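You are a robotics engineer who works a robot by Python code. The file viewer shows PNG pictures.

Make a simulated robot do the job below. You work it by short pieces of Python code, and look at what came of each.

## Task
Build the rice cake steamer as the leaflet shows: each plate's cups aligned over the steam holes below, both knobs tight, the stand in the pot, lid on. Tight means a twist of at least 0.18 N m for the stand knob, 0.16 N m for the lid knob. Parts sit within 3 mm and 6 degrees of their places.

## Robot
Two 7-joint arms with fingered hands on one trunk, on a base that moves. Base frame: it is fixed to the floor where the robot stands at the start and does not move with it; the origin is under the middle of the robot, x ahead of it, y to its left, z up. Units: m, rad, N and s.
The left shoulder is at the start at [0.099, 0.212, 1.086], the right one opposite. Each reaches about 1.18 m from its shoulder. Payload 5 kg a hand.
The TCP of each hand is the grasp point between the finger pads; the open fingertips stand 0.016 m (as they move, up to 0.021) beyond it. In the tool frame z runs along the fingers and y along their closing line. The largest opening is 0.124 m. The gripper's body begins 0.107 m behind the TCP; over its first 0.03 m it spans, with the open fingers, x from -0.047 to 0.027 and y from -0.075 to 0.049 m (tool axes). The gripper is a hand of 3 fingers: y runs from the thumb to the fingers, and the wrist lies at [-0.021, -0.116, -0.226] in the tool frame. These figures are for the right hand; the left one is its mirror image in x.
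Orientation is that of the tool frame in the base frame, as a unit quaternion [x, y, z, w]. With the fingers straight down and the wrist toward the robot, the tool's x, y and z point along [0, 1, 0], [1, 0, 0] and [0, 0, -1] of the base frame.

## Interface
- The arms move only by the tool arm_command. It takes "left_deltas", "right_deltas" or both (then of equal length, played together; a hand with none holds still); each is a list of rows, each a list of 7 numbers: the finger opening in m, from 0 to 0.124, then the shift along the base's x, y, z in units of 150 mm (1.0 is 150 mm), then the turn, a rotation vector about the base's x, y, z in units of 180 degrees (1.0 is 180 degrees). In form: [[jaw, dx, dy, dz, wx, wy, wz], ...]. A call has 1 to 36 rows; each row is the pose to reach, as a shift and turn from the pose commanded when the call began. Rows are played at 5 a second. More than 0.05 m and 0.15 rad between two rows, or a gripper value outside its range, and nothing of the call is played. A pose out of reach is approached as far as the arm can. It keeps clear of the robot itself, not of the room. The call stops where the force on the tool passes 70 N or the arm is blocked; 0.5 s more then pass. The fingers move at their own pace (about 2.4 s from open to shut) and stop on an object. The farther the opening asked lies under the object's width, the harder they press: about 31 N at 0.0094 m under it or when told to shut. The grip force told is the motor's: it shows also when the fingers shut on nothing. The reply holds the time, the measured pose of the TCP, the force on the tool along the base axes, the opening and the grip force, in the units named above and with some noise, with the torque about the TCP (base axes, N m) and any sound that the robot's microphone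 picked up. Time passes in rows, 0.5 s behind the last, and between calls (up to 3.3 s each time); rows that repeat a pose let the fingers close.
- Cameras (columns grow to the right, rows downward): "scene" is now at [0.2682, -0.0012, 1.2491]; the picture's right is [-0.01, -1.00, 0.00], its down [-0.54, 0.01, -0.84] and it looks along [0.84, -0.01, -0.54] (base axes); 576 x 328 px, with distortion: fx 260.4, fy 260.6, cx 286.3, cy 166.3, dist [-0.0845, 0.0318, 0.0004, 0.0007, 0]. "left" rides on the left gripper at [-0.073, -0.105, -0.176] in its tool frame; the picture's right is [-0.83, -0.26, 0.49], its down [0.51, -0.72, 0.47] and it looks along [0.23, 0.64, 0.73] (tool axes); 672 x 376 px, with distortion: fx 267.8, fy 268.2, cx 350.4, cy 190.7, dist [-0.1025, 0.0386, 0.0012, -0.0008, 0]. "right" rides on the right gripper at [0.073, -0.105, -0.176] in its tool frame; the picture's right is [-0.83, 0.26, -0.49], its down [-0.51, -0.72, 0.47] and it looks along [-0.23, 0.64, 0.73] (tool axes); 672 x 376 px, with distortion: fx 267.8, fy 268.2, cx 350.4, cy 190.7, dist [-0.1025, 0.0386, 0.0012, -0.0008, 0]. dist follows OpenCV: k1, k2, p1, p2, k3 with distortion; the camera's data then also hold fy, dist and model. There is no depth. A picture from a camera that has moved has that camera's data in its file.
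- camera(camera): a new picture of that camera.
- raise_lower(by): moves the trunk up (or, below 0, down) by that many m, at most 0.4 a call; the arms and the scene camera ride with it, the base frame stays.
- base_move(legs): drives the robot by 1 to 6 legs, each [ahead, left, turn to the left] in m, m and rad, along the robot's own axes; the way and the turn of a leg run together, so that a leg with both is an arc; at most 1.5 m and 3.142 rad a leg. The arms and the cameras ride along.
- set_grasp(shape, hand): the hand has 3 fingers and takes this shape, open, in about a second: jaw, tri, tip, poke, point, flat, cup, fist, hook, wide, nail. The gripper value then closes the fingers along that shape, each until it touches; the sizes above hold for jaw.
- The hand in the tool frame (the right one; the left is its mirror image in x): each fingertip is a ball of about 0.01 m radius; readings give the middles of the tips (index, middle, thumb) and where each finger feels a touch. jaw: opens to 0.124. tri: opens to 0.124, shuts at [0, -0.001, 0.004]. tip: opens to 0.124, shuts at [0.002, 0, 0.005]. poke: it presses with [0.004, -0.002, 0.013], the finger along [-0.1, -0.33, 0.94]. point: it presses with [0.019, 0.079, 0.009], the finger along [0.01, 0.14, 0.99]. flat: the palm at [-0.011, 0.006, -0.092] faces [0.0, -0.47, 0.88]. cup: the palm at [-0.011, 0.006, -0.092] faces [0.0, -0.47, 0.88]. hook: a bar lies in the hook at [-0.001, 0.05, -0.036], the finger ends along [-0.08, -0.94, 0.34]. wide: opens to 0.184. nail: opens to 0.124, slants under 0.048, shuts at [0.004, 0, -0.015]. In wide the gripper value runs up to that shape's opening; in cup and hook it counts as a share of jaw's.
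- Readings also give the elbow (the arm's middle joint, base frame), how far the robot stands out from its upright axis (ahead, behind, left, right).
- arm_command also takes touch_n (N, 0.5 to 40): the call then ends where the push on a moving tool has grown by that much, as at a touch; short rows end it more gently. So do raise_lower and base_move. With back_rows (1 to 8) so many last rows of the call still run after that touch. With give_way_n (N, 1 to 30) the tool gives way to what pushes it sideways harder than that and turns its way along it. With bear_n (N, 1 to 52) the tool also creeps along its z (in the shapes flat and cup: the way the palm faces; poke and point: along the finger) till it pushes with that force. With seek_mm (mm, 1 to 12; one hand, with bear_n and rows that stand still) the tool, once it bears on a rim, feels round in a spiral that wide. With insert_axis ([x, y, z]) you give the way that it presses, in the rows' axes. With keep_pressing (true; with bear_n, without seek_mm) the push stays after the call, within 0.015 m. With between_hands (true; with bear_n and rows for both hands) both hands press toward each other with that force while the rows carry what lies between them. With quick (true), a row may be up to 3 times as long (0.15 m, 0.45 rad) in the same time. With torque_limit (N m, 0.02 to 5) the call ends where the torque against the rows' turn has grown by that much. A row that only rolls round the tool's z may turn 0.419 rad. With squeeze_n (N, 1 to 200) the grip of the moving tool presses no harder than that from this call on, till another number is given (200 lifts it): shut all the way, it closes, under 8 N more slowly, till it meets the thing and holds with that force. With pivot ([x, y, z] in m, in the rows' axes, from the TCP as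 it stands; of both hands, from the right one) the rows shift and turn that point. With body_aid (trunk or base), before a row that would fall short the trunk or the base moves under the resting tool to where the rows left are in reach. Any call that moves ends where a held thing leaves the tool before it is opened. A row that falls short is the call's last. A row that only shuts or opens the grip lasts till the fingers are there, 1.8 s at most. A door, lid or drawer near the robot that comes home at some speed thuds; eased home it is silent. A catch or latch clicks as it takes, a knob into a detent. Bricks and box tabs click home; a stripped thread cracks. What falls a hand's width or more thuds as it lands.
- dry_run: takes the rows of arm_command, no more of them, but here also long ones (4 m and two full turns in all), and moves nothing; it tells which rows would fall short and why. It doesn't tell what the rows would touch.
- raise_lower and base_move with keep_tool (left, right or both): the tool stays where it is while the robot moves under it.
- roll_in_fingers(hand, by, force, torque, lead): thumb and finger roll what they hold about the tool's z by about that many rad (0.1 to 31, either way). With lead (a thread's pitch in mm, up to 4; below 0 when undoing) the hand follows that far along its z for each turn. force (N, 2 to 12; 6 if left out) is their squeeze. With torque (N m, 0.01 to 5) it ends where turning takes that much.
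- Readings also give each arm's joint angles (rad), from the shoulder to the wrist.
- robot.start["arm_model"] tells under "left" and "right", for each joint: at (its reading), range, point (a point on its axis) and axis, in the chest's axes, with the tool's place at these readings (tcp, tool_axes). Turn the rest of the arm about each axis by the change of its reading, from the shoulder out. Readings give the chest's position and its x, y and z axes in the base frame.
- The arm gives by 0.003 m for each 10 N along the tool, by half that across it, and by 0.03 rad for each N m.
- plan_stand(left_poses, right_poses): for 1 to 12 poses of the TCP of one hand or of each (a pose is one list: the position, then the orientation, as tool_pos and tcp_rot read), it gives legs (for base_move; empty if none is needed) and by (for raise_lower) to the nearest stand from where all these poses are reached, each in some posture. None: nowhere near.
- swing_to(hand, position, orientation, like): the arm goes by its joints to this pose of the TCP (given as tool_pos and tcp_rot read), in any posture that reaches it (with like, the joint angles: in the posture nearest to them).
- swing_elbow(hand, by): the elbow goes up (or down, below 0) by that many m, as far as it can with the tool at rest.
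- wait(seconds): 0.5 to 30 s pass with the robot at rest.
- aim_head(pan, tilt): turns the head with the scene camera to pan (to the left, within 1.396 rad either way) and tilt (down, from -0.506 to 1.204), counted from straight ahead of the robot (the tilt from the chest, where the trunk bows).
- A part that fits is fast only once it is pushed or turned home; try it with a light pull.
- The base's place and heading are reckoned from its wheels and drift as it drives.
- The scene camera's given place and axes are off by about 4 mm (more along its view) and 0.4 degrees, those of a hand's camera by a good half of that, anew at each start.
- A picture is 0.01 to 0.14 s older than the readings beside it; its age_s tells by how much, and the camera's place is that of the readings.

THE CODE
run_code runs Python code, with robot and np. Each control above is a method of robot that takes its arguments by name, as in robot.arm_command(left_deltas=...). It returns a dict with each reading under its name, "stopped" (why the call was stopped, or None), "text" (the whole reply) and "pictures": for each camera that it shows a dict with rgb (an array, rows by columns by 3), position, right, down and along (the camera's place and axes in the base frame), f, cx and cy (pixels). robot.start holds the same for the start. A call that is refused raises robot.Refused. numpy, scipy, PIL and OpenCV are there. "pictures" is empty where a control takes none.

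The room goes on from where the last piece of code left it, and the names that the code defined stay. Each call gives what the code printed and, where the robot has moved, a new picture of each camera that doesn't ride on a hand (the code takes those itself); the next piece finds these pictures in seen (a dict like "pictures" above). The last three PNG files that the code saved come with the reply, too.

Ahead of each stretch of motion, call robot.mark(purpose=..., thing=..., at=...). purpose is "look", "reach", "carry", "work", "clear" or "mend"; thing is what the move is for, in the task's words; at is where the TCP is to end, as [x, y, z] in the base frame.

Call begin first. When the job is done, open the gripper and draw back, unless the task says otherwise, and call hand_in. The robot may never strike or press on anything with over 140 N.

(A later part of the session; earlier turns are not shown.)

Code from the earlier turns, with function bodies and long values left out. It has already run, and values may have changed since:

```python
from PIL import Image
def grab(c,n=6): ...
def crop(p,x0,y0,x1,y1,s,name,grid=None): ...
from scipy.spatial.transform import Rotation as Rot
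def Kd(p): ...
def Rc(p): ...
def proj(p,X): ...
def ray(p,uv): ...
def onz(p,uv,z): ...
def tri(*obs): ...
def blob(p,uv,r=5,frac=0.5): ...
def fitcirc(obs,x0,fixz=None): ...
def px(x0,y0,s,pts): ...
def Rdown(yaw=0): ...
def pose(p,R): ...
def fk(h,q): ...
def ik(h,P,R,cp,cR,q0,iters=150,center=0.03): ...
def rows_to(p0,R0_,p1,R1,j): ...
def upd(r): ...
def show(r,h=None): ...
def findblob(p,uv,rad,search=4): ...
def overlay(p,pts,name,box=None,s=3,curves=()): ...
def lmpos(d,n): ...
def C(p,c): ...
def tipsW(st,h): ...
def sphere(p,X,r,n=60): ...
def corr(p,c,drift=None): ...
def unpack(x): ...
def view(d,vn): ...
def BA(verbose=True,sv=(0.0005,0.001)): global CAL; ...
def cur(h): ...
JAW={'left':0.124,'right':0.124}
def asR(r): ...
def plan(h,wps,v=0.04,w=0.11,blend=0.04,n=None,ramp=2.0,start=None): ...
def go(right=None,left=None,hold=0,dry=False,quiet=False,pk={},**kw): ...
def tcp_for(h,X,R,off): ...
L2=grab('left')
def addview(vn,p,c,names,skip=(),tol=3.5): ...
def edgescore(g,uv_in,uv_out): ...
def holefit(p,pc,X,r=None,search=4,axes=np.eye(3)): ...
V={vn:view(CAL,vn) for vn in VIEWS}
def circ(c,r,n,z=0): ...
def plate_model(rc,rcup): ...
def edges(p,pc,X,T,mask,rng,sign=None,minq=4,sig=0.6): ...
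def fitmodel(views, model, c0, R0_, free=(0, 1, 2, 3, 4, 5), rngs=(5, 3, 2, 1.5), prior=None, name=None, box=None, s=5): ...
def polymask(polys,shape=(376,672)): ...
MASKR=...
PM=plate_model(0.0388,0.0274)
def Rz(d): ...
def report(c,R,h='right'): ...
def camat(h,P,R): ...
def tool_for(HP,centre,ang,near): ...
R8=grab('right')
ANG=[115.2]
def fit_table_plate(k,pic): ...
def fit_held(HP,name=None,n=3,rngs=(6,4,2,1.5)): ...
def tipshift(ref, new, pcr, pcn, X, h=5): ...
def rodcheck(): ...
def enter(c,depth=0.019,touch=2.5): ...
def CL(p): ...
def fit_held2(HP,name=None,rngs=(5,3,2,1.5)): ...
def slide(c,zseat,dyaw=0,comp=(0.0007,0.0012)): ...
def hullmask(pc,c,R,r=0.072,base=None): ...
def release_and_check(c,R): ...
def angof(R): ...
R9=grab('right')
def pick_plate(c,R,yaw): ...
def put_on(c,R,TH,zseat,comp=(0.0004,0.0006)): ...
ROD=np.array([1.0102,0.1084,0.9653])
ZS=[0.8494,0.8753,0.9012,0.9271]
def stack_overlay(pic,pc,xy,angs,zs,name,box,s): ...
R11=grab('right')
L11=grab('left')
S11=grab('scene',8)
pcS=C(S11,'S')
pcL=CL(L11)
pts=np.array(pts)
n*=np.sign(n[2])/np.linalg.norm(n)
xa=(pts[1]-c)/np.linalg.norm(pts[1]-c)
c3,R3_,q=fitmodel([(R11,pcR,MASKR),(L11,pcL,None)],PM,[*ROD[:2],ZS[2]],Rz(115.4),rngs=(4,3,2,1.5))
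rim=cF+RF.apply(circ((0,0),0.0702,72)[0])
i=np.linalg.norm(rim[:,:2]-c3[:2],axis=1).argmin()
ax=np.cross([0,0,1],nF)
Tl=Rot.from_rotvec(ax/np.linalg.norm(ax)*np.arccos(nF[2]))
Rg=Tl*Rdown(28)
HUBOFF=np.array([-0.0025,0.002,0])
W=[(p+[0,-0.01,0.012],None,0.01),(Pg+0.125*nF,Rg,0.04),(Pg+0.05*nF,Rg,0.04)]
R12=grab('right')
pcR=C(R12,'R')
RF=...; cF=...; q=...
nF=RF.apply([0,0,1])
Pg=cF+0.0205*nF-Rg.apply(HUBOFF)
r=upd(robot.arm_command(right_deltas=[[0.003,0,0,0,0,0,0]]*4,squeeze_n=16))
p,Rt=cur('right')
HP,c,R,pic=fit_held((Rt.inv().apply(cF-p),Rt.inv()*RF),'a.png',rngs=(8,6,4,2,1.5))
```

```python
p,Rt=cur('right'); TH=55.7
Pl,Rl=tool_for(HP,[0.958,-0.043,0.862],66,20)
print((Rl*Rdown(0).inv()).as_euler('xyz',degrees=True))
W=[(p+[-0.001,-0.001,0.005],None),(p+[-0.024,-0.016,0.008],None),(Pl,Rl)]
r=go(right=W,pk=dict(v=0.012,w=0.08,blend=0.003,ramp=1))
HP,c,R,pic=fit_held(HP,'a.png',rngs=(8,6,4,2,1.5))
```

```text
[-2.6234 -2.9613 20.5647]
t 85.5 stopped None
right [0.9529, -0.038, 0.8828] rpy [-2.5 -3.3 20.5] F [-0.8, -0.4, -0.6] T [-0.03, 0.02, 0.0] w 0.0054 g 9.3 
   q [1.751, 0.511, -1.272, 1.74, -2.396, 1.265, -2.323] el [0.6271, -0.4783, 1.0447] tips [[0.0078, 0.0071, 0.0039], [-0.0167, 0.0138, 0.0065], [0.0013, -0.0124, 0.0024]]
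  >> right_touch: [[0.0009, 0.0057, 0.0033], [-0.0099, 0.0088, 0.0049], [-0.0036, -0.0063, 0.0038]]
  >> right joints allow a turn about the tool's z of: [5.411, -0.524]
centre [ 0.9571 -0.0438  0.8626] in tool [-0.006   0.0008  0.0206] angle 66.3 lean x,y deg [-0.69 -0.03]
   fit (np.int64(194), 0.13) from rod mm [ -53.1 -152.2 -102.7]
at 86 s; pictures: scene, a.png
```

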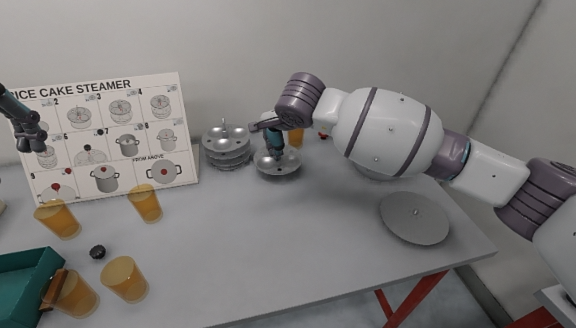

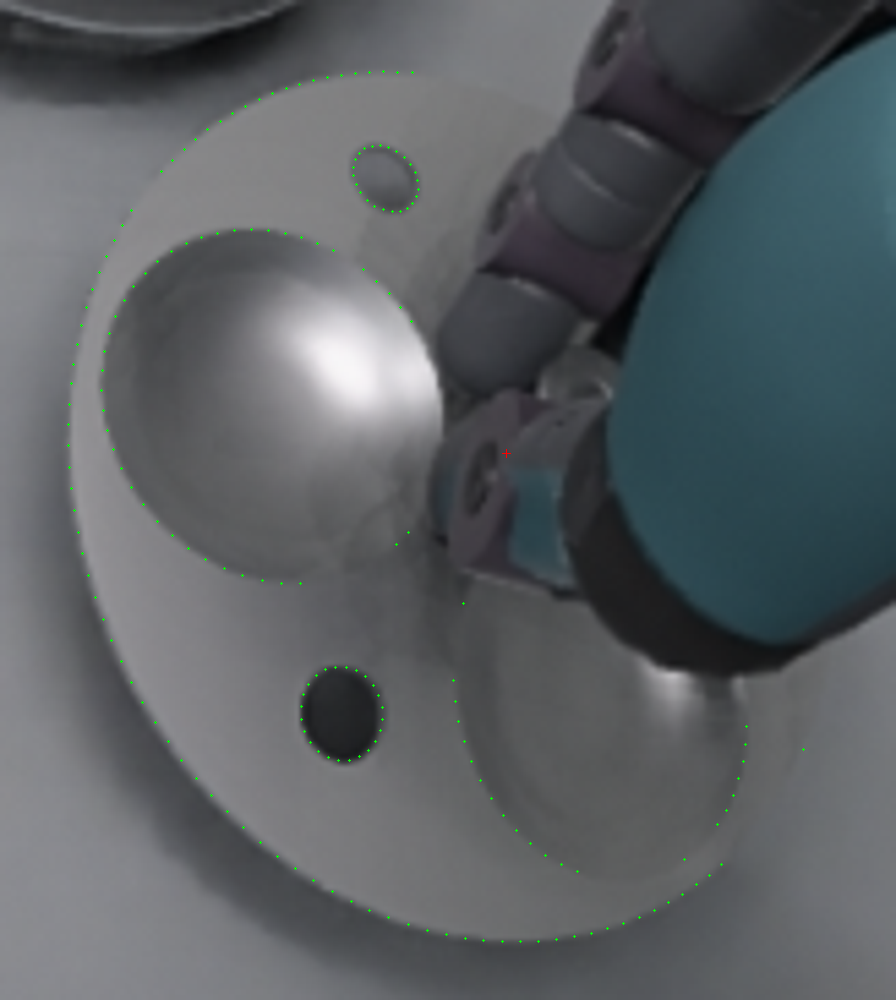

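```python
Ln,Sn=rodcheck(); pcR=C(pic,'R')
c3,R3_,q=fitmodel([(pic,pcR,hullmask(pcR,c,R,base=MASKR)),(Ln,CL(Ln),None)],PM,c3,R3_,rngs=(3,2,1.5)); print('plate 3',end=' '); report(c3,R3_)
stack_overlay(pic,pcR,c3[:2],ANG,ZS,'b.png',(150,0,340,170),6)
ROD=np.array([1.0101,0.1083,0.9653])
p,Rt=cur('right')
P1,Rt1=tool_for(HP,[ROD[0],ROD[1],ROD[2]+0.025],TH,10); P2=P1-[0,0,0.016]
W=[(np.array([p[0],p[1],P1[2]]),Rt1),(P1,Rt1),(P2,Rt1)]
go(right=W,dry=True,pk=dict(v=0.028,blend=0.012))
if np.linalg.norm(c3[:2]-ROD[:2])<0.003:
    robot.mark(purpose='carry',thing='fourth plate',at=[1.007,0.115,0.948])
    r=go(right=W,pk=dict(v=0.028,blend=0.012))
    HP,c,R,pic=fit_held(HP,'a.png',n=5,rngs=(8,6,4,2,1.5))
```

```text
rod shift by left mm [2.4  1.16 0.  ] [-1.2  -0.12] 0.31 | by scene [2.82 1.27 0.  ] [-0.27 -0.52] 0.32
plate 3 centre [1.0099 0.1096 0.9004] in tool [ 0.1176  0.106  -0.0167] angle 115.3 lean x,y deg [-0.19  0.11]
13 rows every row is in reach
right fingertips at the last pose, as now bent (base frame): [[1.014, 0.123, 0.99], [1.025, 0.101, 0.99], [0.995, 0.113, 0.991]]
t 88.6 stopped None
right [1.0077, 0.1154, 0.9943] rpy [-2.1 -2.7 10. ] F [-0.2, -0.2, -0.9] T [0.01, -0.02, 0.0] w 0.0052 g 7.7 
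   q [1.941, 0.133, -1.262, 1.379, -2.391, 1.452, -2.182] el [0.6913, -0.3012, 1.1168] tips [[0.0094, 0.0077, 0.0042], [-0.0165, 0.0144, 0.0054], [0.0013, -0.0124, 0.0024]]
  >> right_touch: [[0.0012, 0.0064, 0.0038], [-0.0108, 0.0092, 0.0054], [-0.0036, -0.0061, 0.0039]]
  >> right joints allow a turn about the tool's z of: [1.745, -0.698]
centre [1.0115 0.1087 0.9728] in tool [-0.0064  0.0016  0.0219] angle 55.3 lean x,y deg [-1.04 -1.33]
   fit (np.int64(211), 0.17) from rod mm [1.4 0.4 7.5]
at 89 s; pictures: scene, b.png, a.png
```

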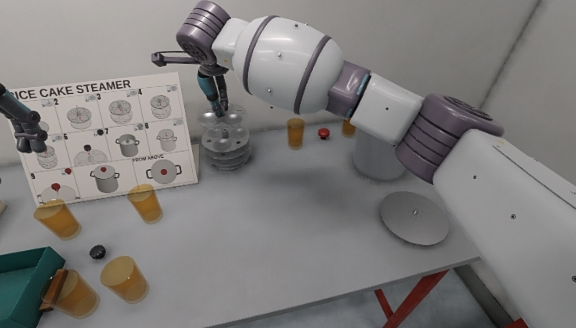

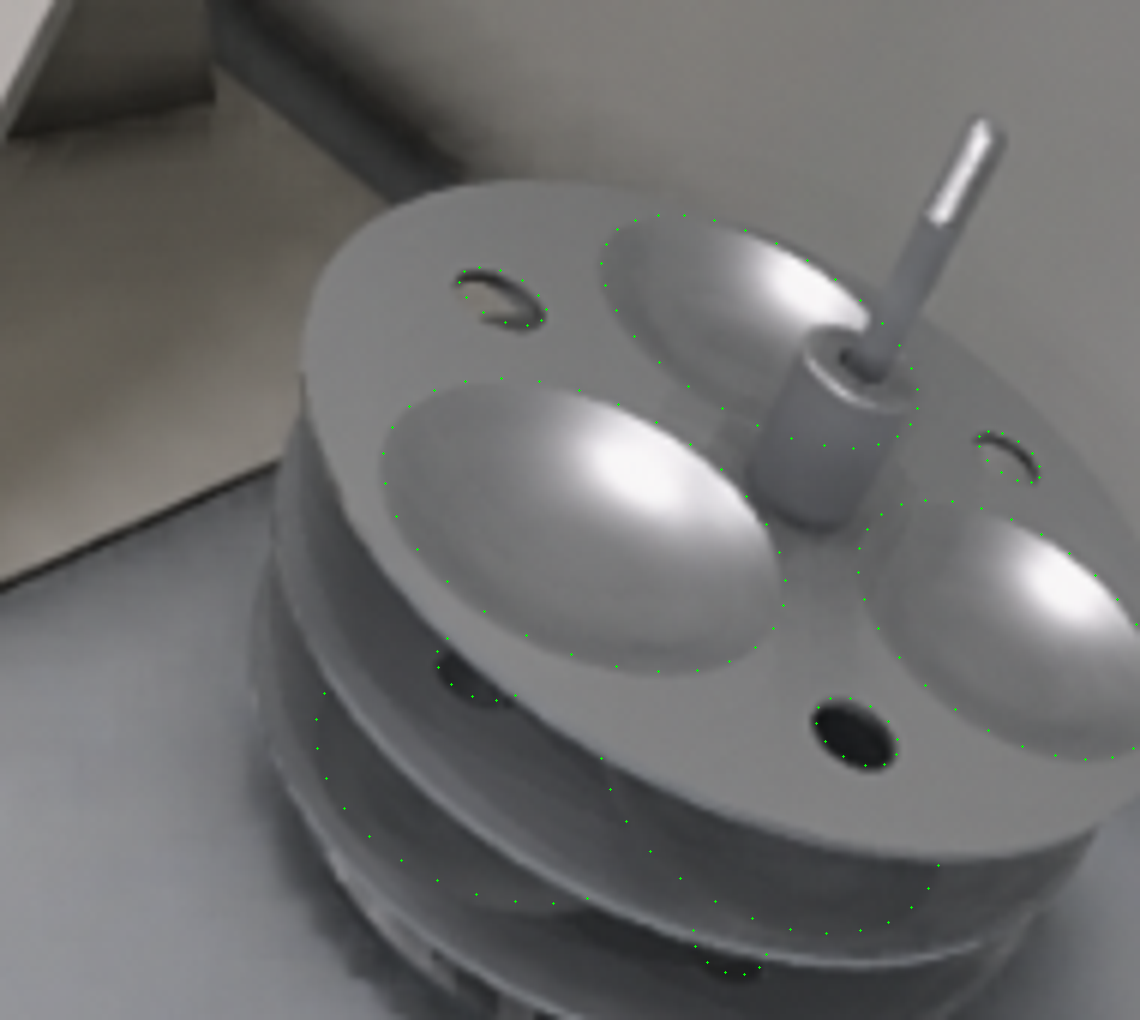

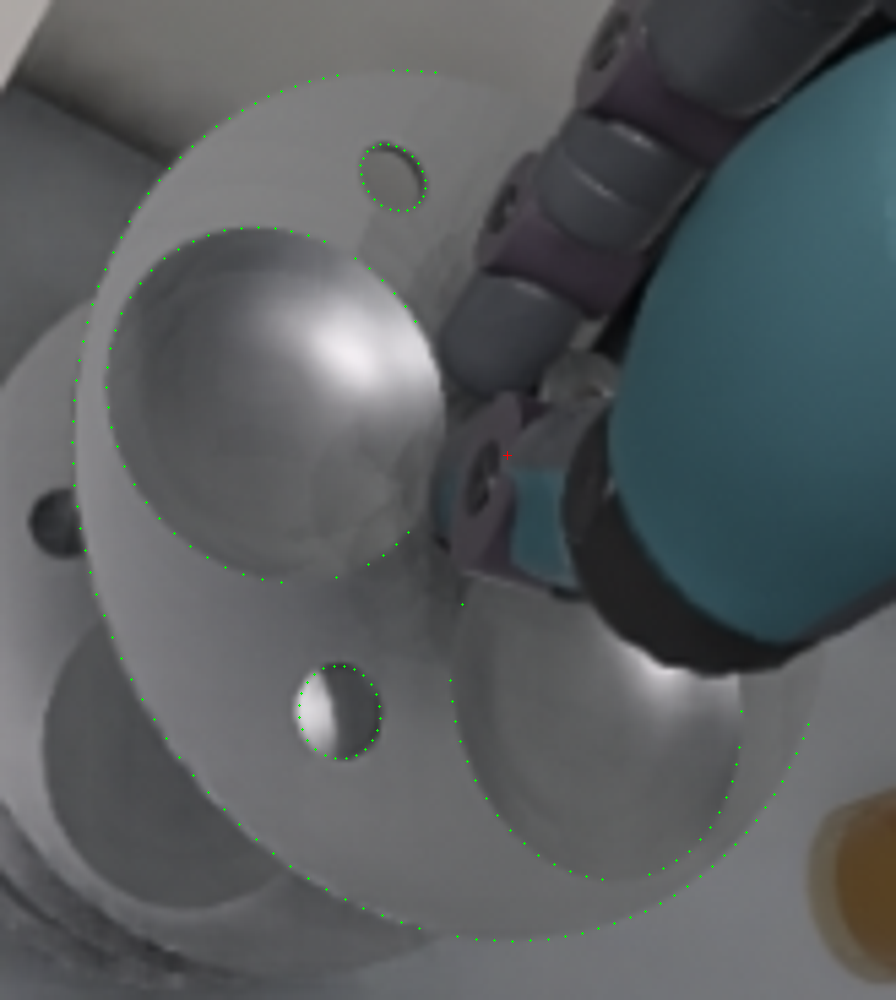

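```python
ROD=np.array([1.0103,0.1087,0.9653])
def put_on(c,R,TH,zseat,comp=(0.0,0.0)):
    p,Rt=cur('right'); d=ROD-c; z0=c[2]-ROD[2]
    best=min((Rz(TH+120*k)*R.inv() for k in range(3)),key=lambda D:D.magnitude()).as_rotvec()/np.pi
    D=c[2]-zseat; zs=[max(0.0005,(z0-0.005)/2),max(0.001,z0-0.005),z0-0.003,z0-0.001,z0+0.001,z0+0.003,z0+0.007]
    zs+=list(np.arange(z0+0.014,D-0.008,0.01))+[D-0.005,D-0.002,D+0.001,D+0.003]
    rows=[]
    for i,z in enumerate(zs):
        f=0.7 if i==0 else 1; k=max(0,z-z0)/0.1
        rows.append([JAW['right'],(f*d[0]+comp[0]*k)/0.15,(f*d[1]+comp[1]*k)/0.15,-z/0.15,*(f*best)])
    r=upd(robot.arm_command(right_deltas=[list(map(float,x)) for x in rows],touch_n=2.2,pivot=list(map(float,c-p)))); show(r,'right'); return r
r=put_on(c,R,55.5,0.9271); HP,c,R,pic=fit_held(HP,'a.png')
```

```text
t 92.4 stopped stopped in row 13 (right hand): the force on the tool changed by as much as was asked; the commanded pose now lies on the row's line, as far along as the tool got
right [1.0065, 0.1135, 0.947] rpy [-3.1 -1.5 10. ] F [0.4, -0.2, 0.2] T [0.01, -0.03, 0.02] w 0.0055 g 9.1 
   q [1.904, 0.129, -1.295, 1.368, -2.417, 1.429, -2.175] el [0.6881, -0.3039, 1.0919] tips [[0.0081, 0.0067, 0.0041], [-0.0159, 0.0139, 0.0059], [0.0002, -0.013, 0.0031]]
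  >> right_touch: [[0.0006, 0.0057, 0.0053], [-0.0111, 0.009, 0.0047], [-0.0029, -0.0067, 0.0048]]
  >> right joints allow a turn about the tool's z of: [1.745, -0.698]
  >> stopped in row 13 (right hand): the force on the tool changed by as much as was asked; the commanded pose now lies on the row's line, as far along as the tool got
centre [1.0088 0.1087 0.9276] in tool [-0.0041  0.001   0.0197] angle 56.8 lean x,y deg [0.47 0.32]
   fit (np.int64(215), 0.14) from rod mm [ -1.5   0.  -37.7]
at 92 s; pictures: scene, a.png
```

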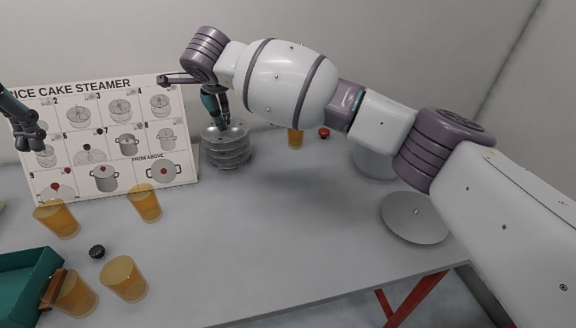

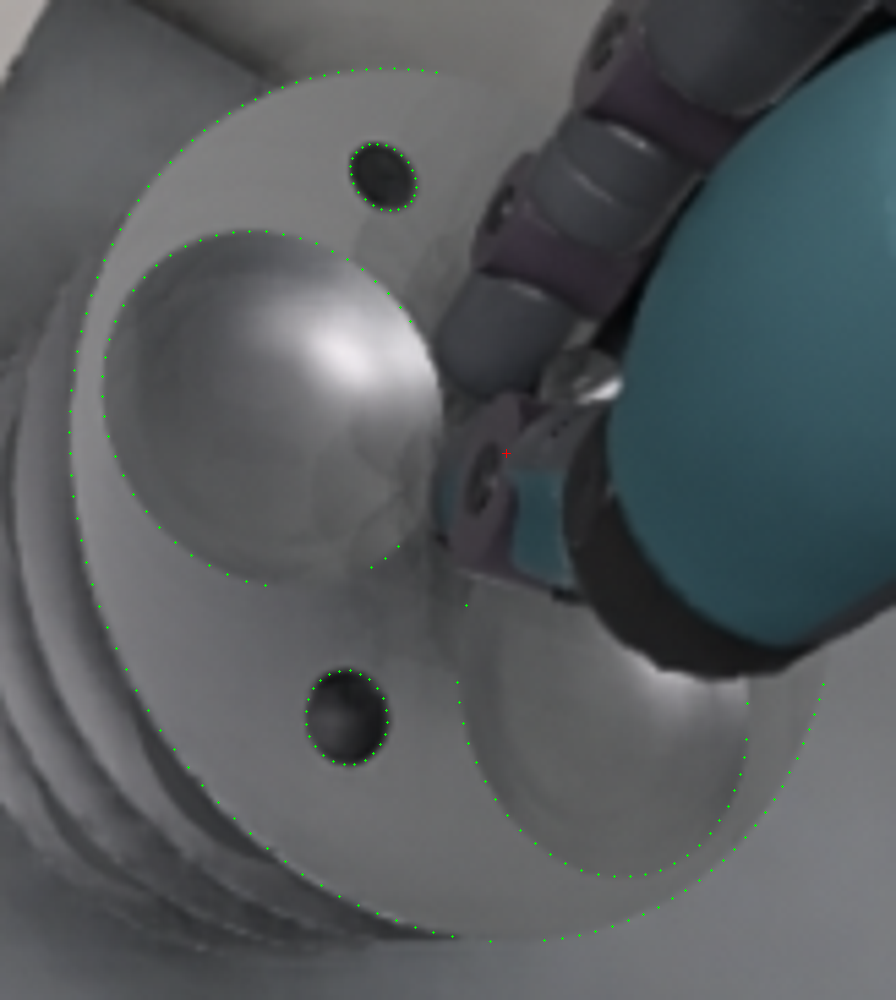

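```python
p,Rt=cur('right')
robot.mark(purpose='clear',thing='fourth plate',at=[0.88,-0.16,1.02])
c,R=release_and_check(c,R); ANG.append(angof(R)); CTOP=c; print(ANG)
a=crop(R8,0,140,80,210,8,'a.png',10); b=crop(R9,75,5,135,60,10,'a.png',10); c_=crop(L2,412,280,452,320,14,'a.png',10)
im=Image.new('RGB',(1800,560)); im.paste(a,(0,0)); im.paste(b,(640,0)); im.paste(c_,(1240,0)); im.save('a.png')
crop(L2,300,250,600,376,5,'c.png',10)
```

```text
top: centre [1.0088 0.1085 0.9274] in tool [-0.0044  0.0008  0.0196] angle 57.2 lean x,y deg [-0.18 -0.19]
below: centre [1.0092 0.1091 0.9016] in tool [-0.0025  0.0007  0.0454] angle 115.8 lean x,y deg [0. 0.]
(np.int64(43), 0.11)
[115.2, np.float64(55.685682376311554), np.float64(115.36097023625554), np.float64(57.221384252541455)]
at 94 s; pictures: scene, b.png, a.png, c.png
```

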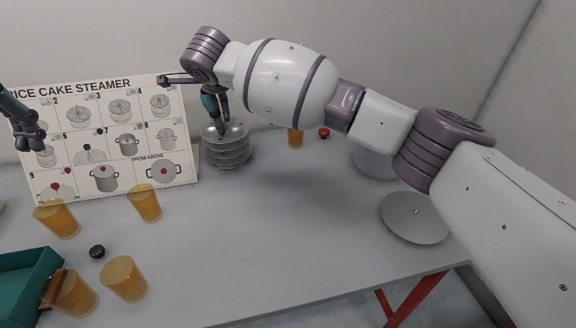

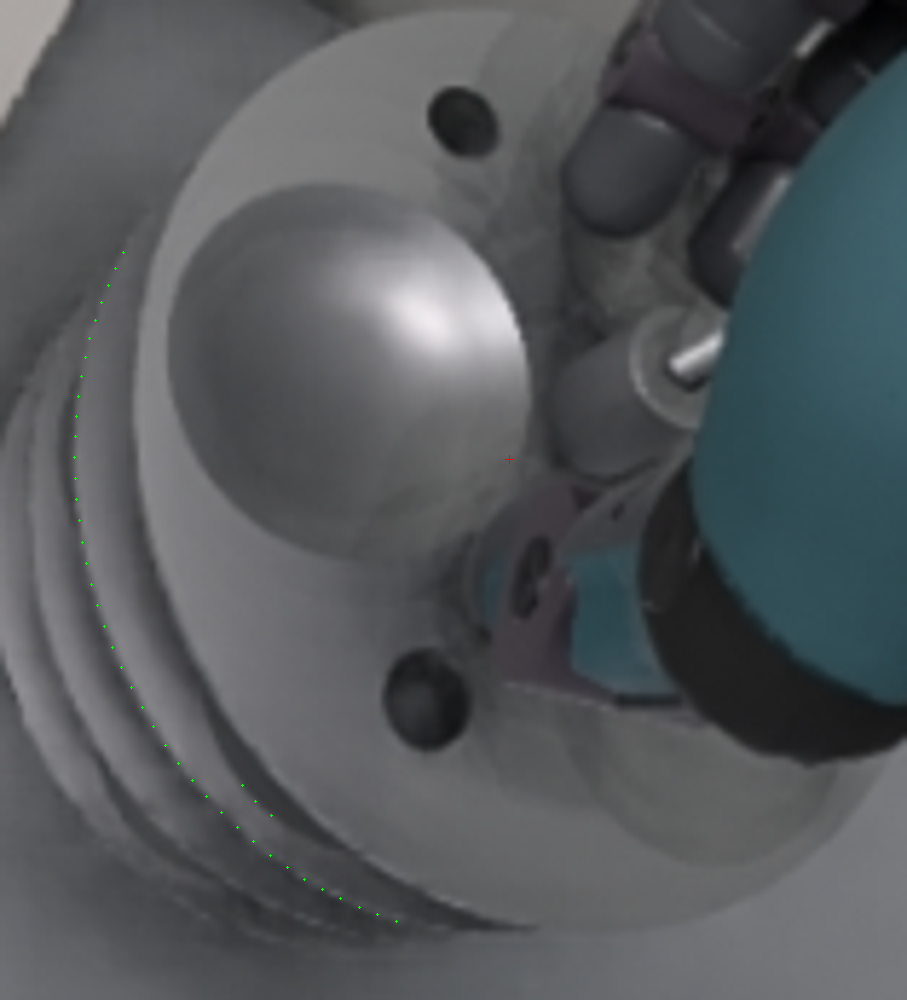

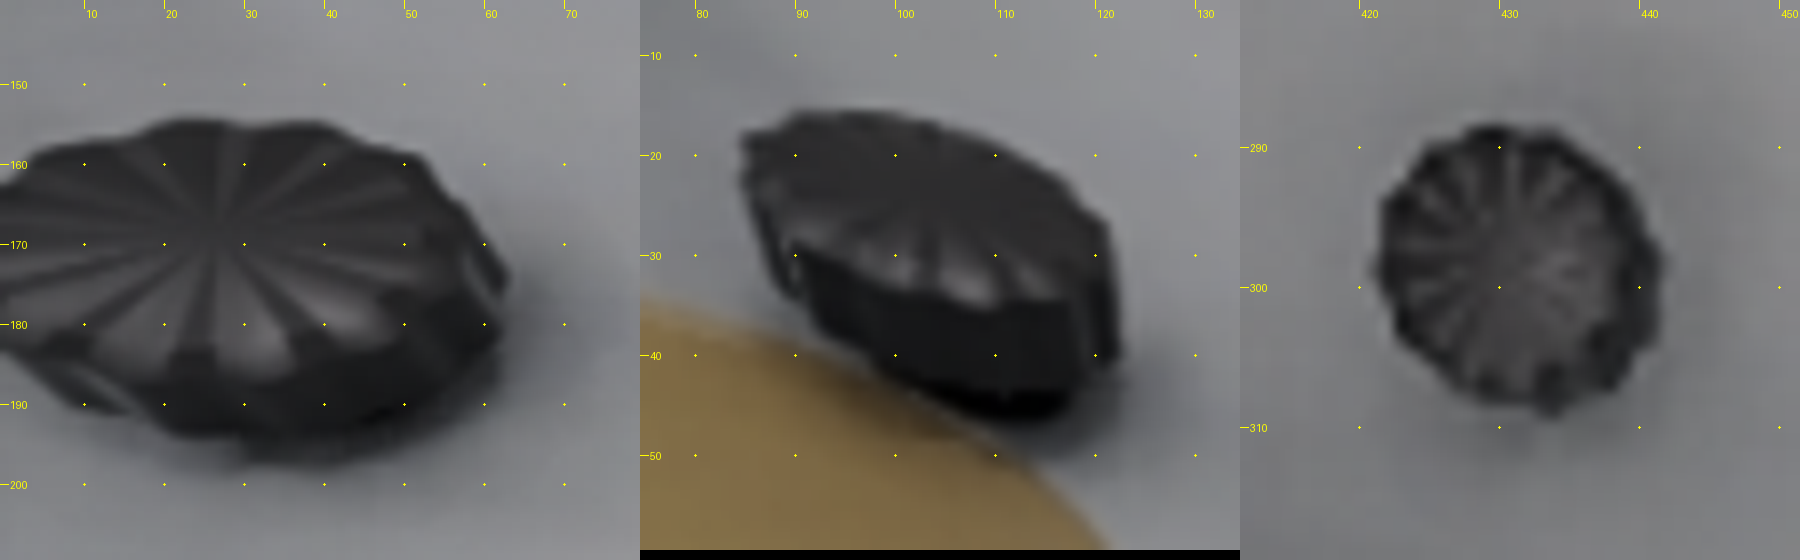

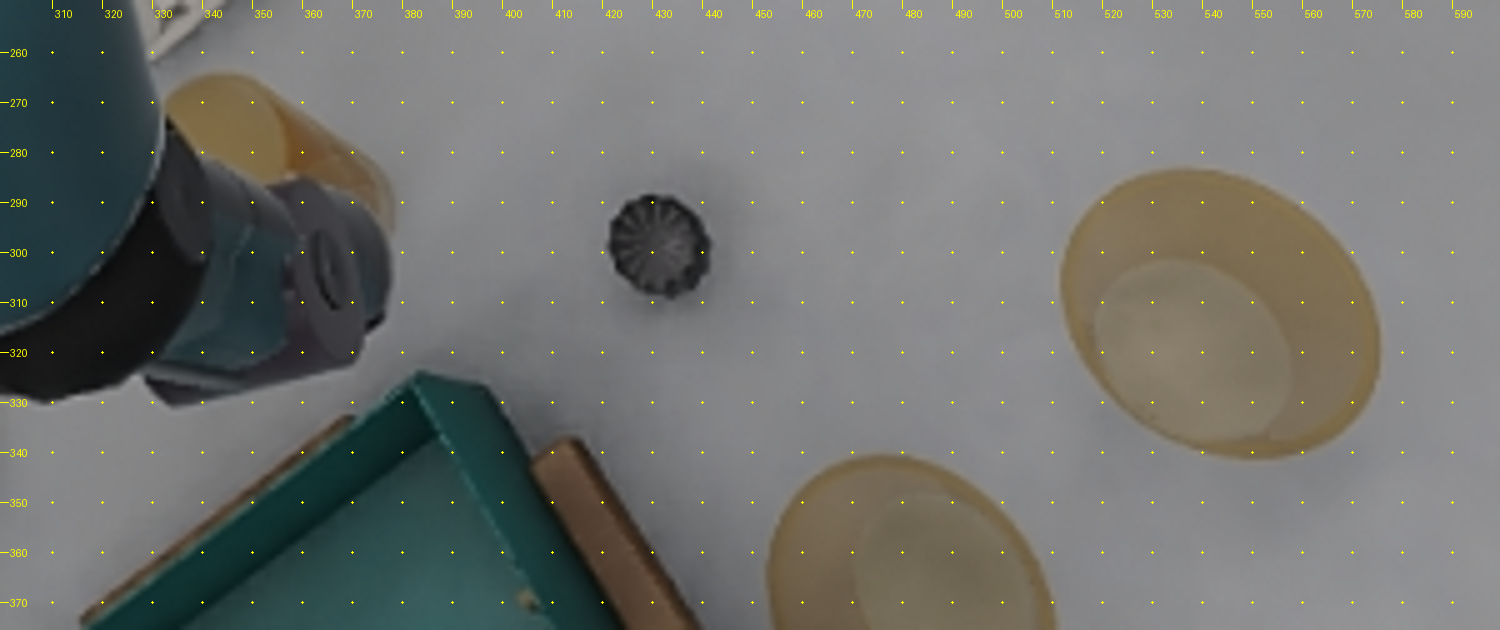

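```python
p8=C(R8,'R'); p9=C(R9,'R'); pl=V['L2']
KT,res=tri((p8,px(0,140,8,[(214,231)])[0]),(p9,px(75,5,10,[(928-640,196)])[0]),(pl,px(412,280,14,[(1514-1240,262)])[0])); print('knob top',KT,res)
def cyl(c,r,z0,z1): return [c+circ((0,0),r,40,z)[0] for z in (z0,z1)]
kb=np.array([KT[0],KT[1],0])
cs=cyl(kb,0.0155,KT[2]-0.002,KT[2]-0.014)+[kb+circ((0,0),0.008,30,0.822)[0]]
a=overlay(R8,[],'a.png',(0,140,80,210),8,[proj(p8,x) for x in cs]); b=overlay(R9,[],'a.png',(75,5,135,60),10,[proj(p9,x) for x in cs]); c_=overlay(L2,[],'a.png',(412,280,452,320),14,[proj(pl,x) for x in cs])
im=Image.new('RGB',(1800,560)); im.paste(a,(0,0)); im.paste(b,(640,0)); im.paste(c_,(1240,0)); im.save('a.png')
print('tray corner',tri((pl,px(300,250,5,[(417,372)])[0]),(V['S1'],(143/3,739/3))))
print('tray handle',tri((pl,px(300,250,5,[(560,445)])[0]),(V['S1'],(186/3,808/3))))
print('glass rims',onz(pl,px(300,250,5,[(880,455),(800,490),(980,480),(1062,280),(1100,200)]),0.913))
```

```text
knob top [0.6694 0.3481 0.8413] [array([1.6, 2.8]), array([-2.4, -1.3]), array([-0.9, -1. ])]
tray corner (array([0.6543, 0.4226, 0.8758]), [array([-0. ,  0.1]), array([ 0.1, -0.1])])
tray handle (array([0.6285, 0.4026, 0.83  ]), [array([-0. ,  0.1]), array([ 0.1, -0.1])])
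glass rims [[0.5879 0.3092 0.913 ]
 [0.5876 0.329  0.913 ]
 [0.5763 0.2922 0.913 ]
 [0.6052 0.2551 0.913 ]
 [0.6167 0.2385 0.913 ]]
at 94 s; pictures: a.png
```

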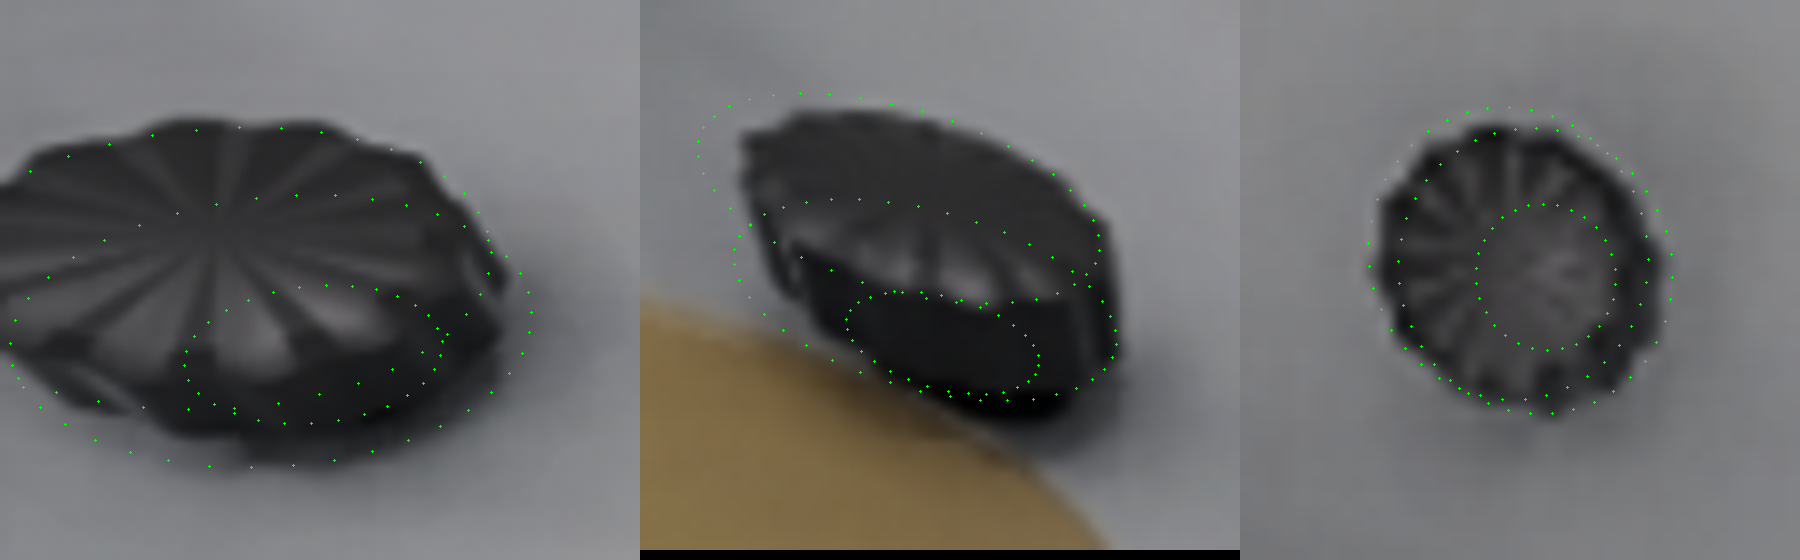

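```python
KOFF=np.array([0.003,0.0015,0])
KB=np.array([0.6675,0.3485,0.8435]); pK=tcp_for('left',[KB[0],KB[1],0.8425],-8,KOFF)
p,Rt=cur('right')
Rw=[(p+[0,0,0.05],None,0.04),(np.array([0.88,-0.16,1.02]),10,0.04)]
Lw=[(pK+[0,0,0.055],-8,0.052)]
go(right=Rw,left=Lw,dry=True,pk=dict(blend=0.015))
robot.mark(purpose='reach',thing='stand knob (black)',at=list(map(float,pK)))
r=go(right=Rw,left=Lw,pk=dict(blend=0.015))
R13=grab('right'); L13=grab('left'); S13=grab('scene')
Image.fromarray(L13['rgb']).resize((1344,752),Image.LANCZOS).save('l.png')
Image.fromarray(R13['rgb']).resize((1344,752),Image.LANCZOS).save('r.png')
u=proj(C(L13,'L'),KB)[0]; box=(int(u[0])-35,int(u[1])-35,int(u[0])+35,int(u[1])+35); print(box)
overlay(L13,[u],'a.png',box,12,[proj(C(L13,'L'),x) for x in cyl(KB,0.0145,-0.002,-0.012)])
```

```text
11 rows every row is in reach
left fingertips at the last pose, as now bent (base frame): [[0.703, 0.331, 0.892], [0.707, 0.355, 0.892], [0.625, 0.351, 0.893]]
right fingertips at the last pose, as now bent (base frame): [[0.908, -0.145, 1.015], [0.913, -0.17, 1.015], [0.85, -0.164, 1.017]]
t 96.7 stopped None
left [0.6656, 0.3457, 0.8959] rpy [-0.   0.2 -7.7] F [-0.2, -0.5, 0.7] T [0.0, -0.01, -0.03] w 0.0526 g 0.1 
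   q [1.841, 1.717, -1.489, 2.384, -2.096, 0.89, -2.416] el [0.1937, 0.6295, 1.1945] tips [[-0.0096, 0.0362, 0.0047], [0.0145, 0.0359, 0.0049], [0.0, -0.037, 0.0042]]
right [0.8824, -0.1584, 1.0202] rpy [-0.2  0.3 10.1] F [0.3, -0.4, 0.3] T [-0.02, 0.01, -0.01] w 0.0397 g 0.1 
   q [1.857, 0.74, -1.112, 1.991, -2.168, 1.538, -2.215] el [0.5851, -0.5741, 1.0999] tips [[0.0087, 0.0293, 0.0051], [-0.0165, 0.0306, 0.0048], [-0.0002, -0.0308, 0.0034]]
  >> left joints allow a turn about the tool's z of: [0.349, -5.76]
  >> right joints allow a turn about the tool's z of: [5.585, -0.698]
(335, 229, 405, 299)
at 97 s; pictures: scene, l.png, r.png, a.png
```

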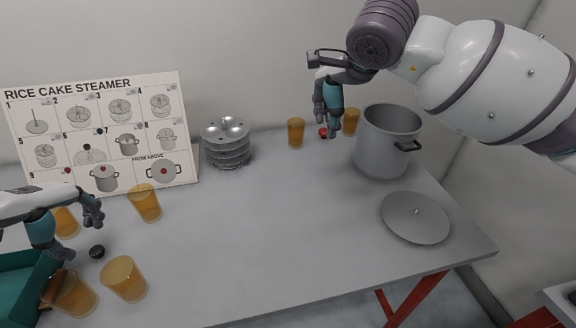

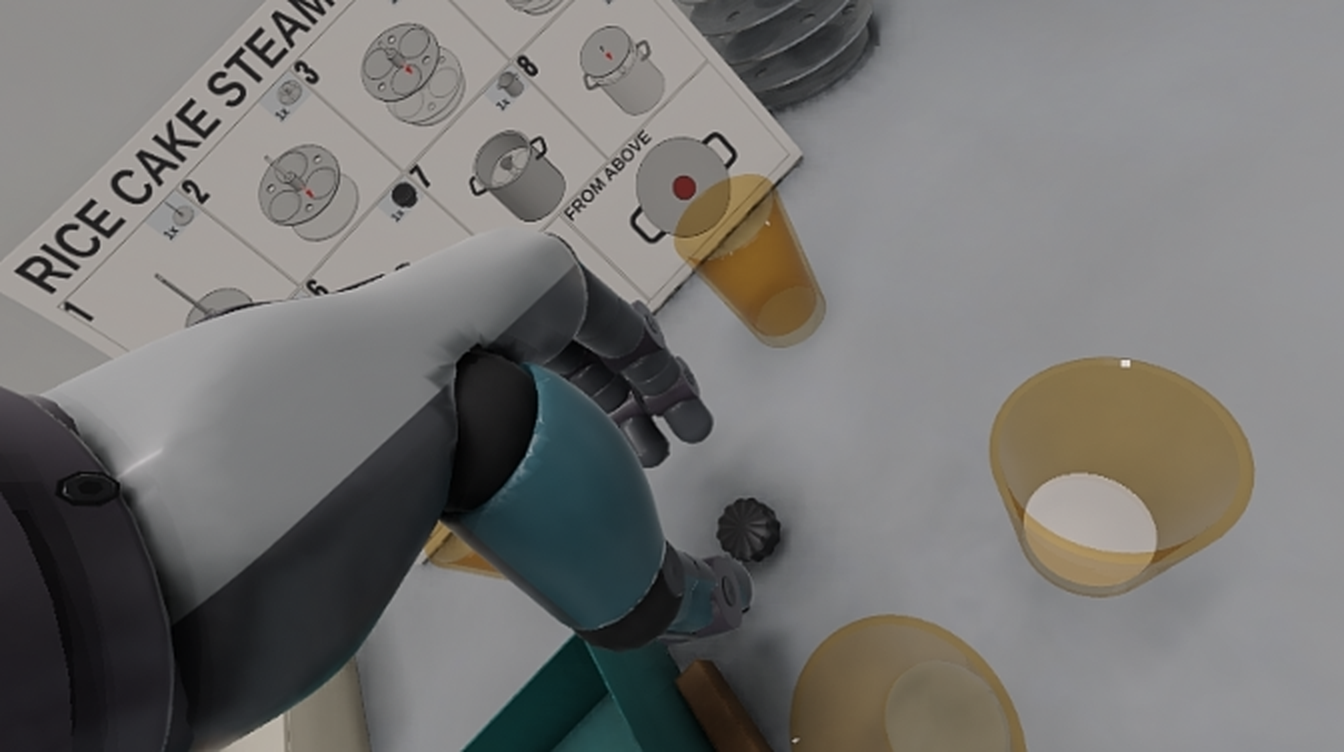

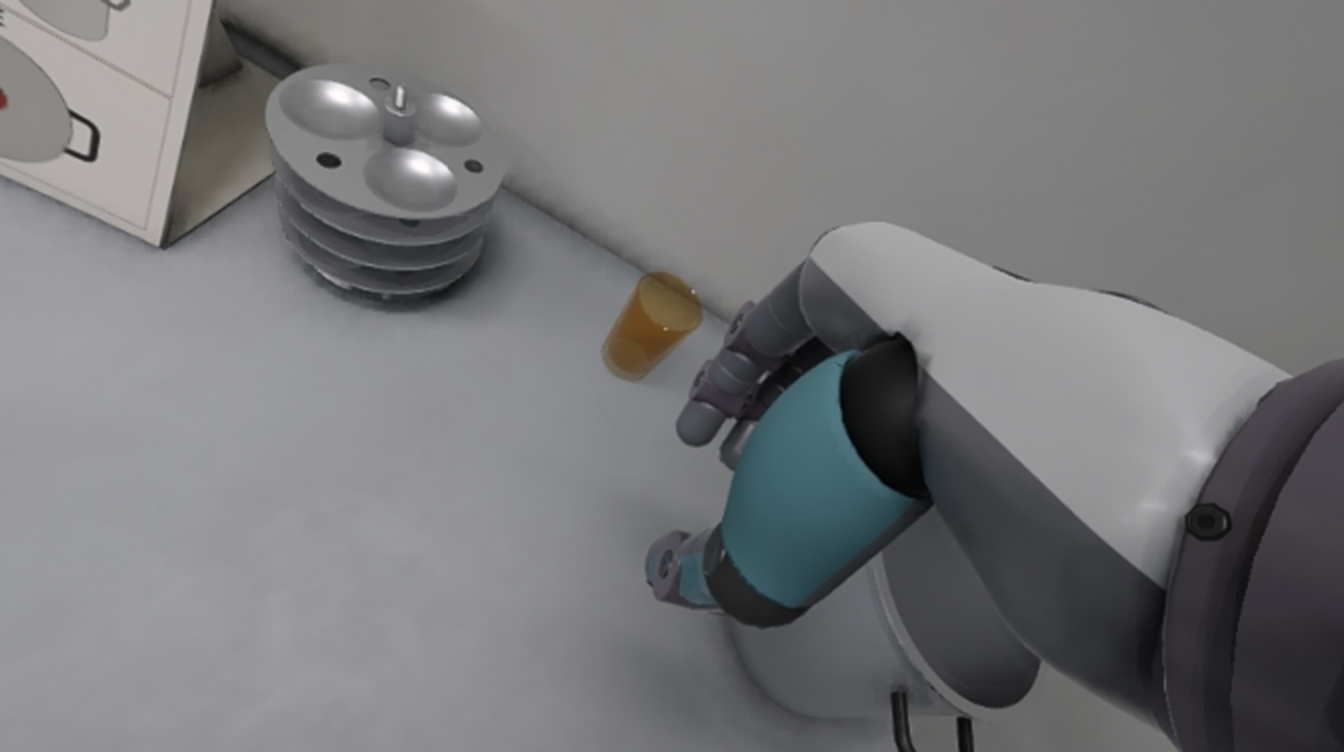

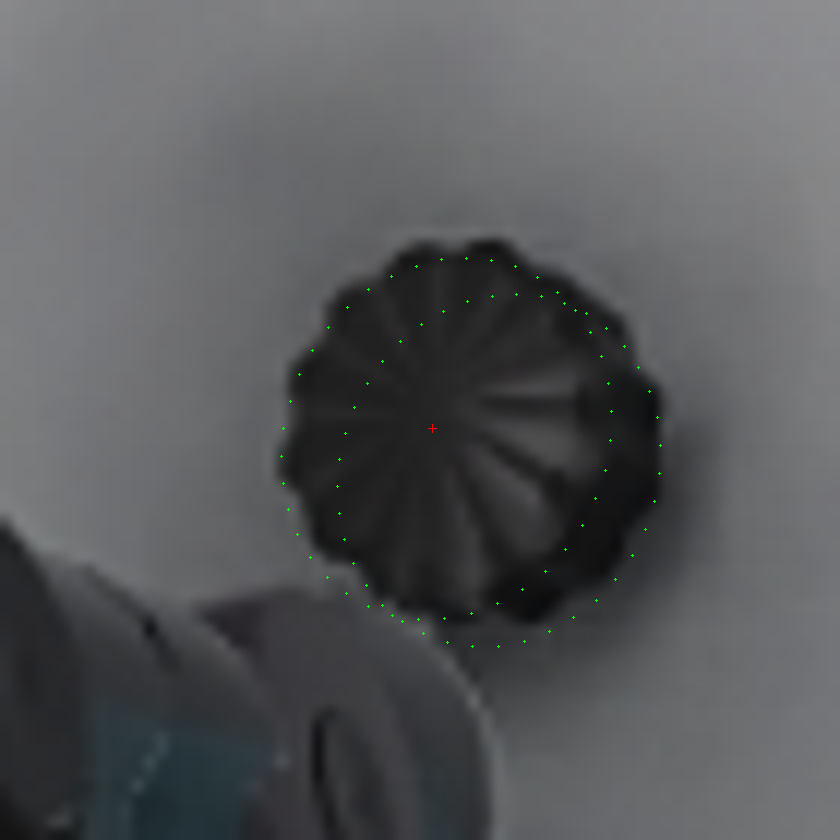

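```python
uvk=px(335,229,12,[(434,408)])[0]
print(tri((C(L13,'L'),uvk),(pl,px(412,280,14,[(1514-1240,262)])[0]),(p9,px(75,5,10,[(928-640,196)])[0])))
print(tri((C(L13,'L'),uvk),(pl,px(412,280,14,[(1514-1240,262)])[0])))
KB=onz(C(L13,'L'),uvk,0.8432)[0]; print(KB)
c4,R4_,q=fitmodel([(R13,C(R13,'R'),None)],PM,CTOP,Rz(57),rngs=(3,2,1.5)); report(c4,R4_)
overlay(R13,list(proj(C(R13,'R'),[ROD,ROD-[0,0,0.0137]])),'b.png',(180,30,220,80),16)
pK=tcp_for('left',[KB[0],KB[1],0.8415],-8,KOFF)
r=go(left=[(pK,-8,0.046)],pk=dict(v=0.02))
p,Rt=cur('left'); print('knob in tool',Rt.inv().apply(KB-p))
r=upd(robot.arm_command(left_deltas=[[0.016,0,0,0,0,0,0]]*4,squeeze_n=22)); JAW['left']=0.016; show(r,'left')
L14=grab('left'); overlay(L14,list(proj(C(L14,'L'),KB)),'a.png',(310,200,400,290),10)
```

```text
(array([0.6696, 0.3477, 0.8404]), [array([0.9, 0.3]), array([-0.6, -1.1]), array([-1.7, -0.3])])
(array([0.6655, 0.3459, 0.85  ]), [array([-0.1,  0.1]), array([ 0. , -0.1])])
[0.669  0.3477 0.8432]
centre [1.0099 0.1077 0.9284] in tool [0.2398 0.1728 0.0901] angle 57.2 lean x,y deg [-0.21 -0.08]
t 98.0 stopped None
left [0.6664, 0.3446, 0.8422] rpy [ 0.  -0.2 -8.2] F [0.0, 0.5, 0.9] T [0.03, 0.03, 0.0] w 0.0472 g 0.0 
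   q [1.759, 1.686, -1.555, 2.356, -2.258, 0.794, -2.33] el [0.2073, 0.6307, 1.1925] tips [[-0.0084, 0.0319, 0.0044], [0.0148, 0.0326, 0.0041], [0.0001, -0.0342, 0.0035]]
  >> left joints allow a turn about the tool's z of: [0.349, -5.76]
knob in tool [ 0.0034  0.0021 -0.001 ]
t 100.1 stopped None
left [0.6664, 0.3447, 0.8427] rpy [ 0.  -0.2 -8.2] F [0.2, -0.3, 0.4] T [0.01, -0.02, 0.03] w 0.0207 g 17.5 
   q [1.759, 1.686, -1.555, 2.356, -2.258, 0.794, -2.33] el [0.2073, 0.6307, 1.1925] tips [[-0.0091, 0.017, 0.0055], [0.0153, 0.0203, 0.0048], [-0.0002, -0.0206, 0.0029]]
  >> left_mean force: [-0.04, -0.06, 0.03]
  >> left_touch: [[-0.0045, 0.0118, 0.0049], [0.0127, 0.015, 0.0045], [0.0011, -0.0129, 0.0045]]
  >> right_mean force: [-0.16, -0.11, -0.25]
  >> left joints allow a turn about the tool's z of: [0.349, -5.76]
at 100 s; pictures: scene, b.png, a.png
```

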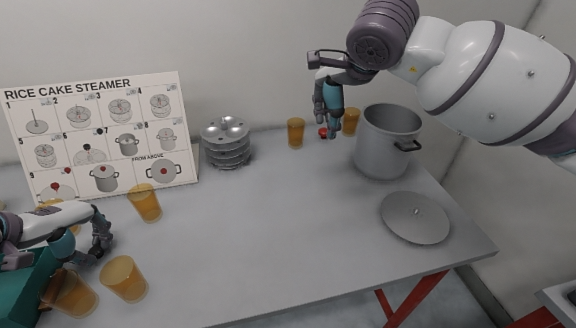

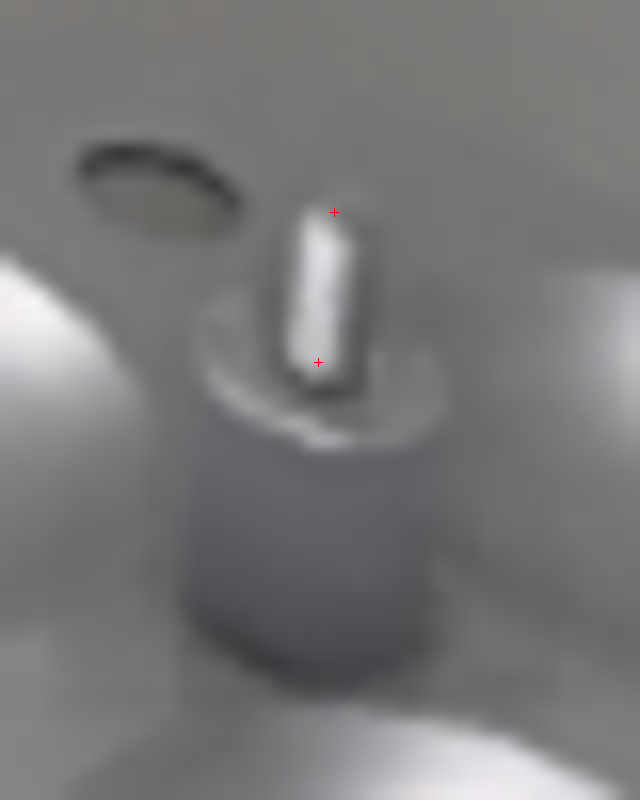

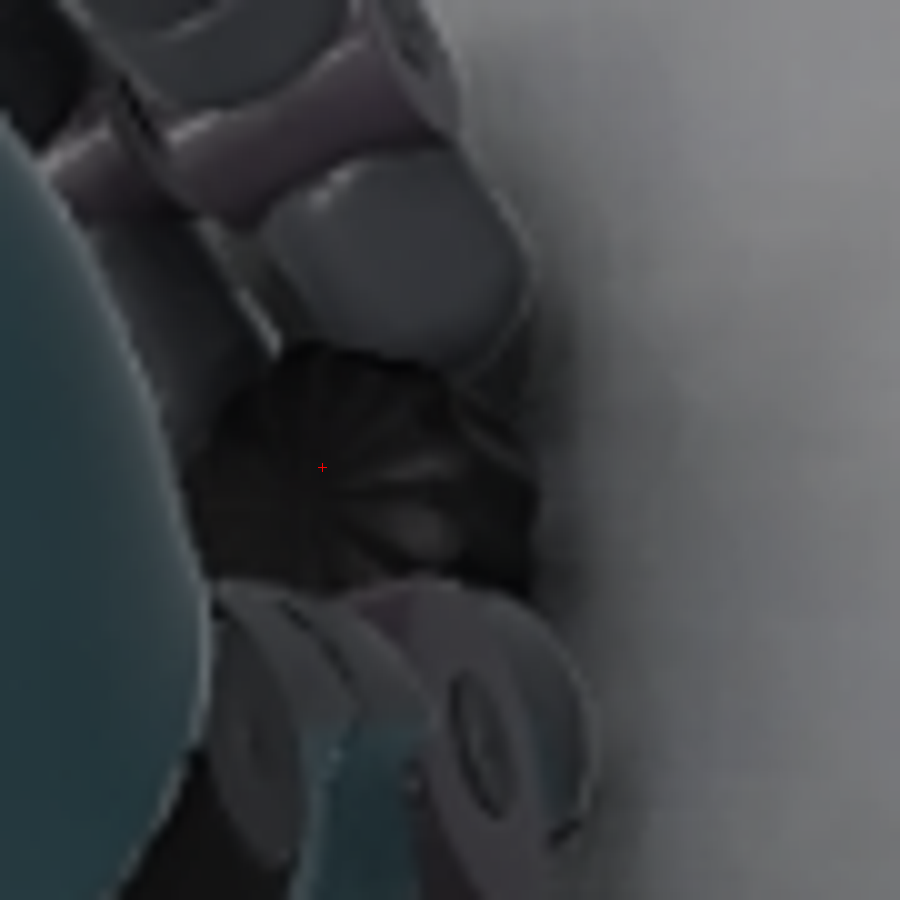

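```python
KOFF=np.array([0.0052,0.0008,0.0]); ROD=np.array([1.0099,0.1082,0.9653])
p,Rt=cur('left'); YK=45
Pk=tcp_for('left',[ROD[0],ROD[1],ROD[2]+0.0207+0.022],YK,KOFF)
W=[(p+[0,0,0.13],None),(np.array([0.83,0.15,1.03]),20),(Pk+[-0.02,-0.005,0.012],YK),(Pk,YK)]
go(left=W,dry=True,pk=dict(blend=0.03))
robot.mark(purpose='carry',thing='stand knob (black)',at=list(map(float,Pk-[0,0,0.024])))
r=go(left=W,pk=dict(blend=0.03))
R15=grab('right'); L15=grab('left'); S15=grab('scene')
p,Rt=cur('left'); kt=p+Rt.apply(KOFF+[0,0,-0.0007]); kbot=p+Rt.apply(KOFF+[0,0,0.0207])
pcL=C(L15,'L'); pcR=C(R15,'R')
cL,RL,q=fitmodel([(L15,pcL,None)],PM,c4,R4_,free=(0,1,5),rngs=(4,3,2,1.5),name='c.png'); report(cL,RL,'left')
overlay(L15,list(proj(pcL,[kt,kbot,ROD])),'a.png',(310,210,420,300),9)
overlay(R15,list(proj(pcR,[kt,kbot,ROD])),'b.png',(165,0,245,85),11)
```

```text
17 rows every row is in reach
left fingertips at the last pose, as now bent (base frame): [[1.032, 0.109, 1.003], [1.017, 0.128, 1.003], [0.999, 0.089, 1.005]]
t 103.9 stopped None
left [1.0129, 0.1016, 1.0079] rpy [ 0.3  0.5 45.2] F [-0.1, 0.4, 0.3] T [0.01, -0.03, 0.0] w 0.0214 g 18.2 
   q [2.077, 0.574, -1.405, 1.553, -2.248, 1.81, -1.497] el [0.6451, 0.3804, 1.1728] tips [[-0.0086, 0.017, 0.0044], [0.016, 0.02, 0.0041], [-0.0002, -0.0206, 0.0029]]
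  >> left_touch: [[-0.0037, 0.0111, 0.0051], [0.0123, 0.0141, 0.0045], [0.0021, -0.0134, 0.0034]]
  >> left joints allow a turn about the tool's z of: [1.396, -2.094]
centre [1.0083 0.1072 0.9284] in tool [0.0068 0.0014 0.0796] angle 57.1 lean x,y deg [-0.21 -0.08]
at 104 s; pictures: scene, c.png, a.png, b.png
```

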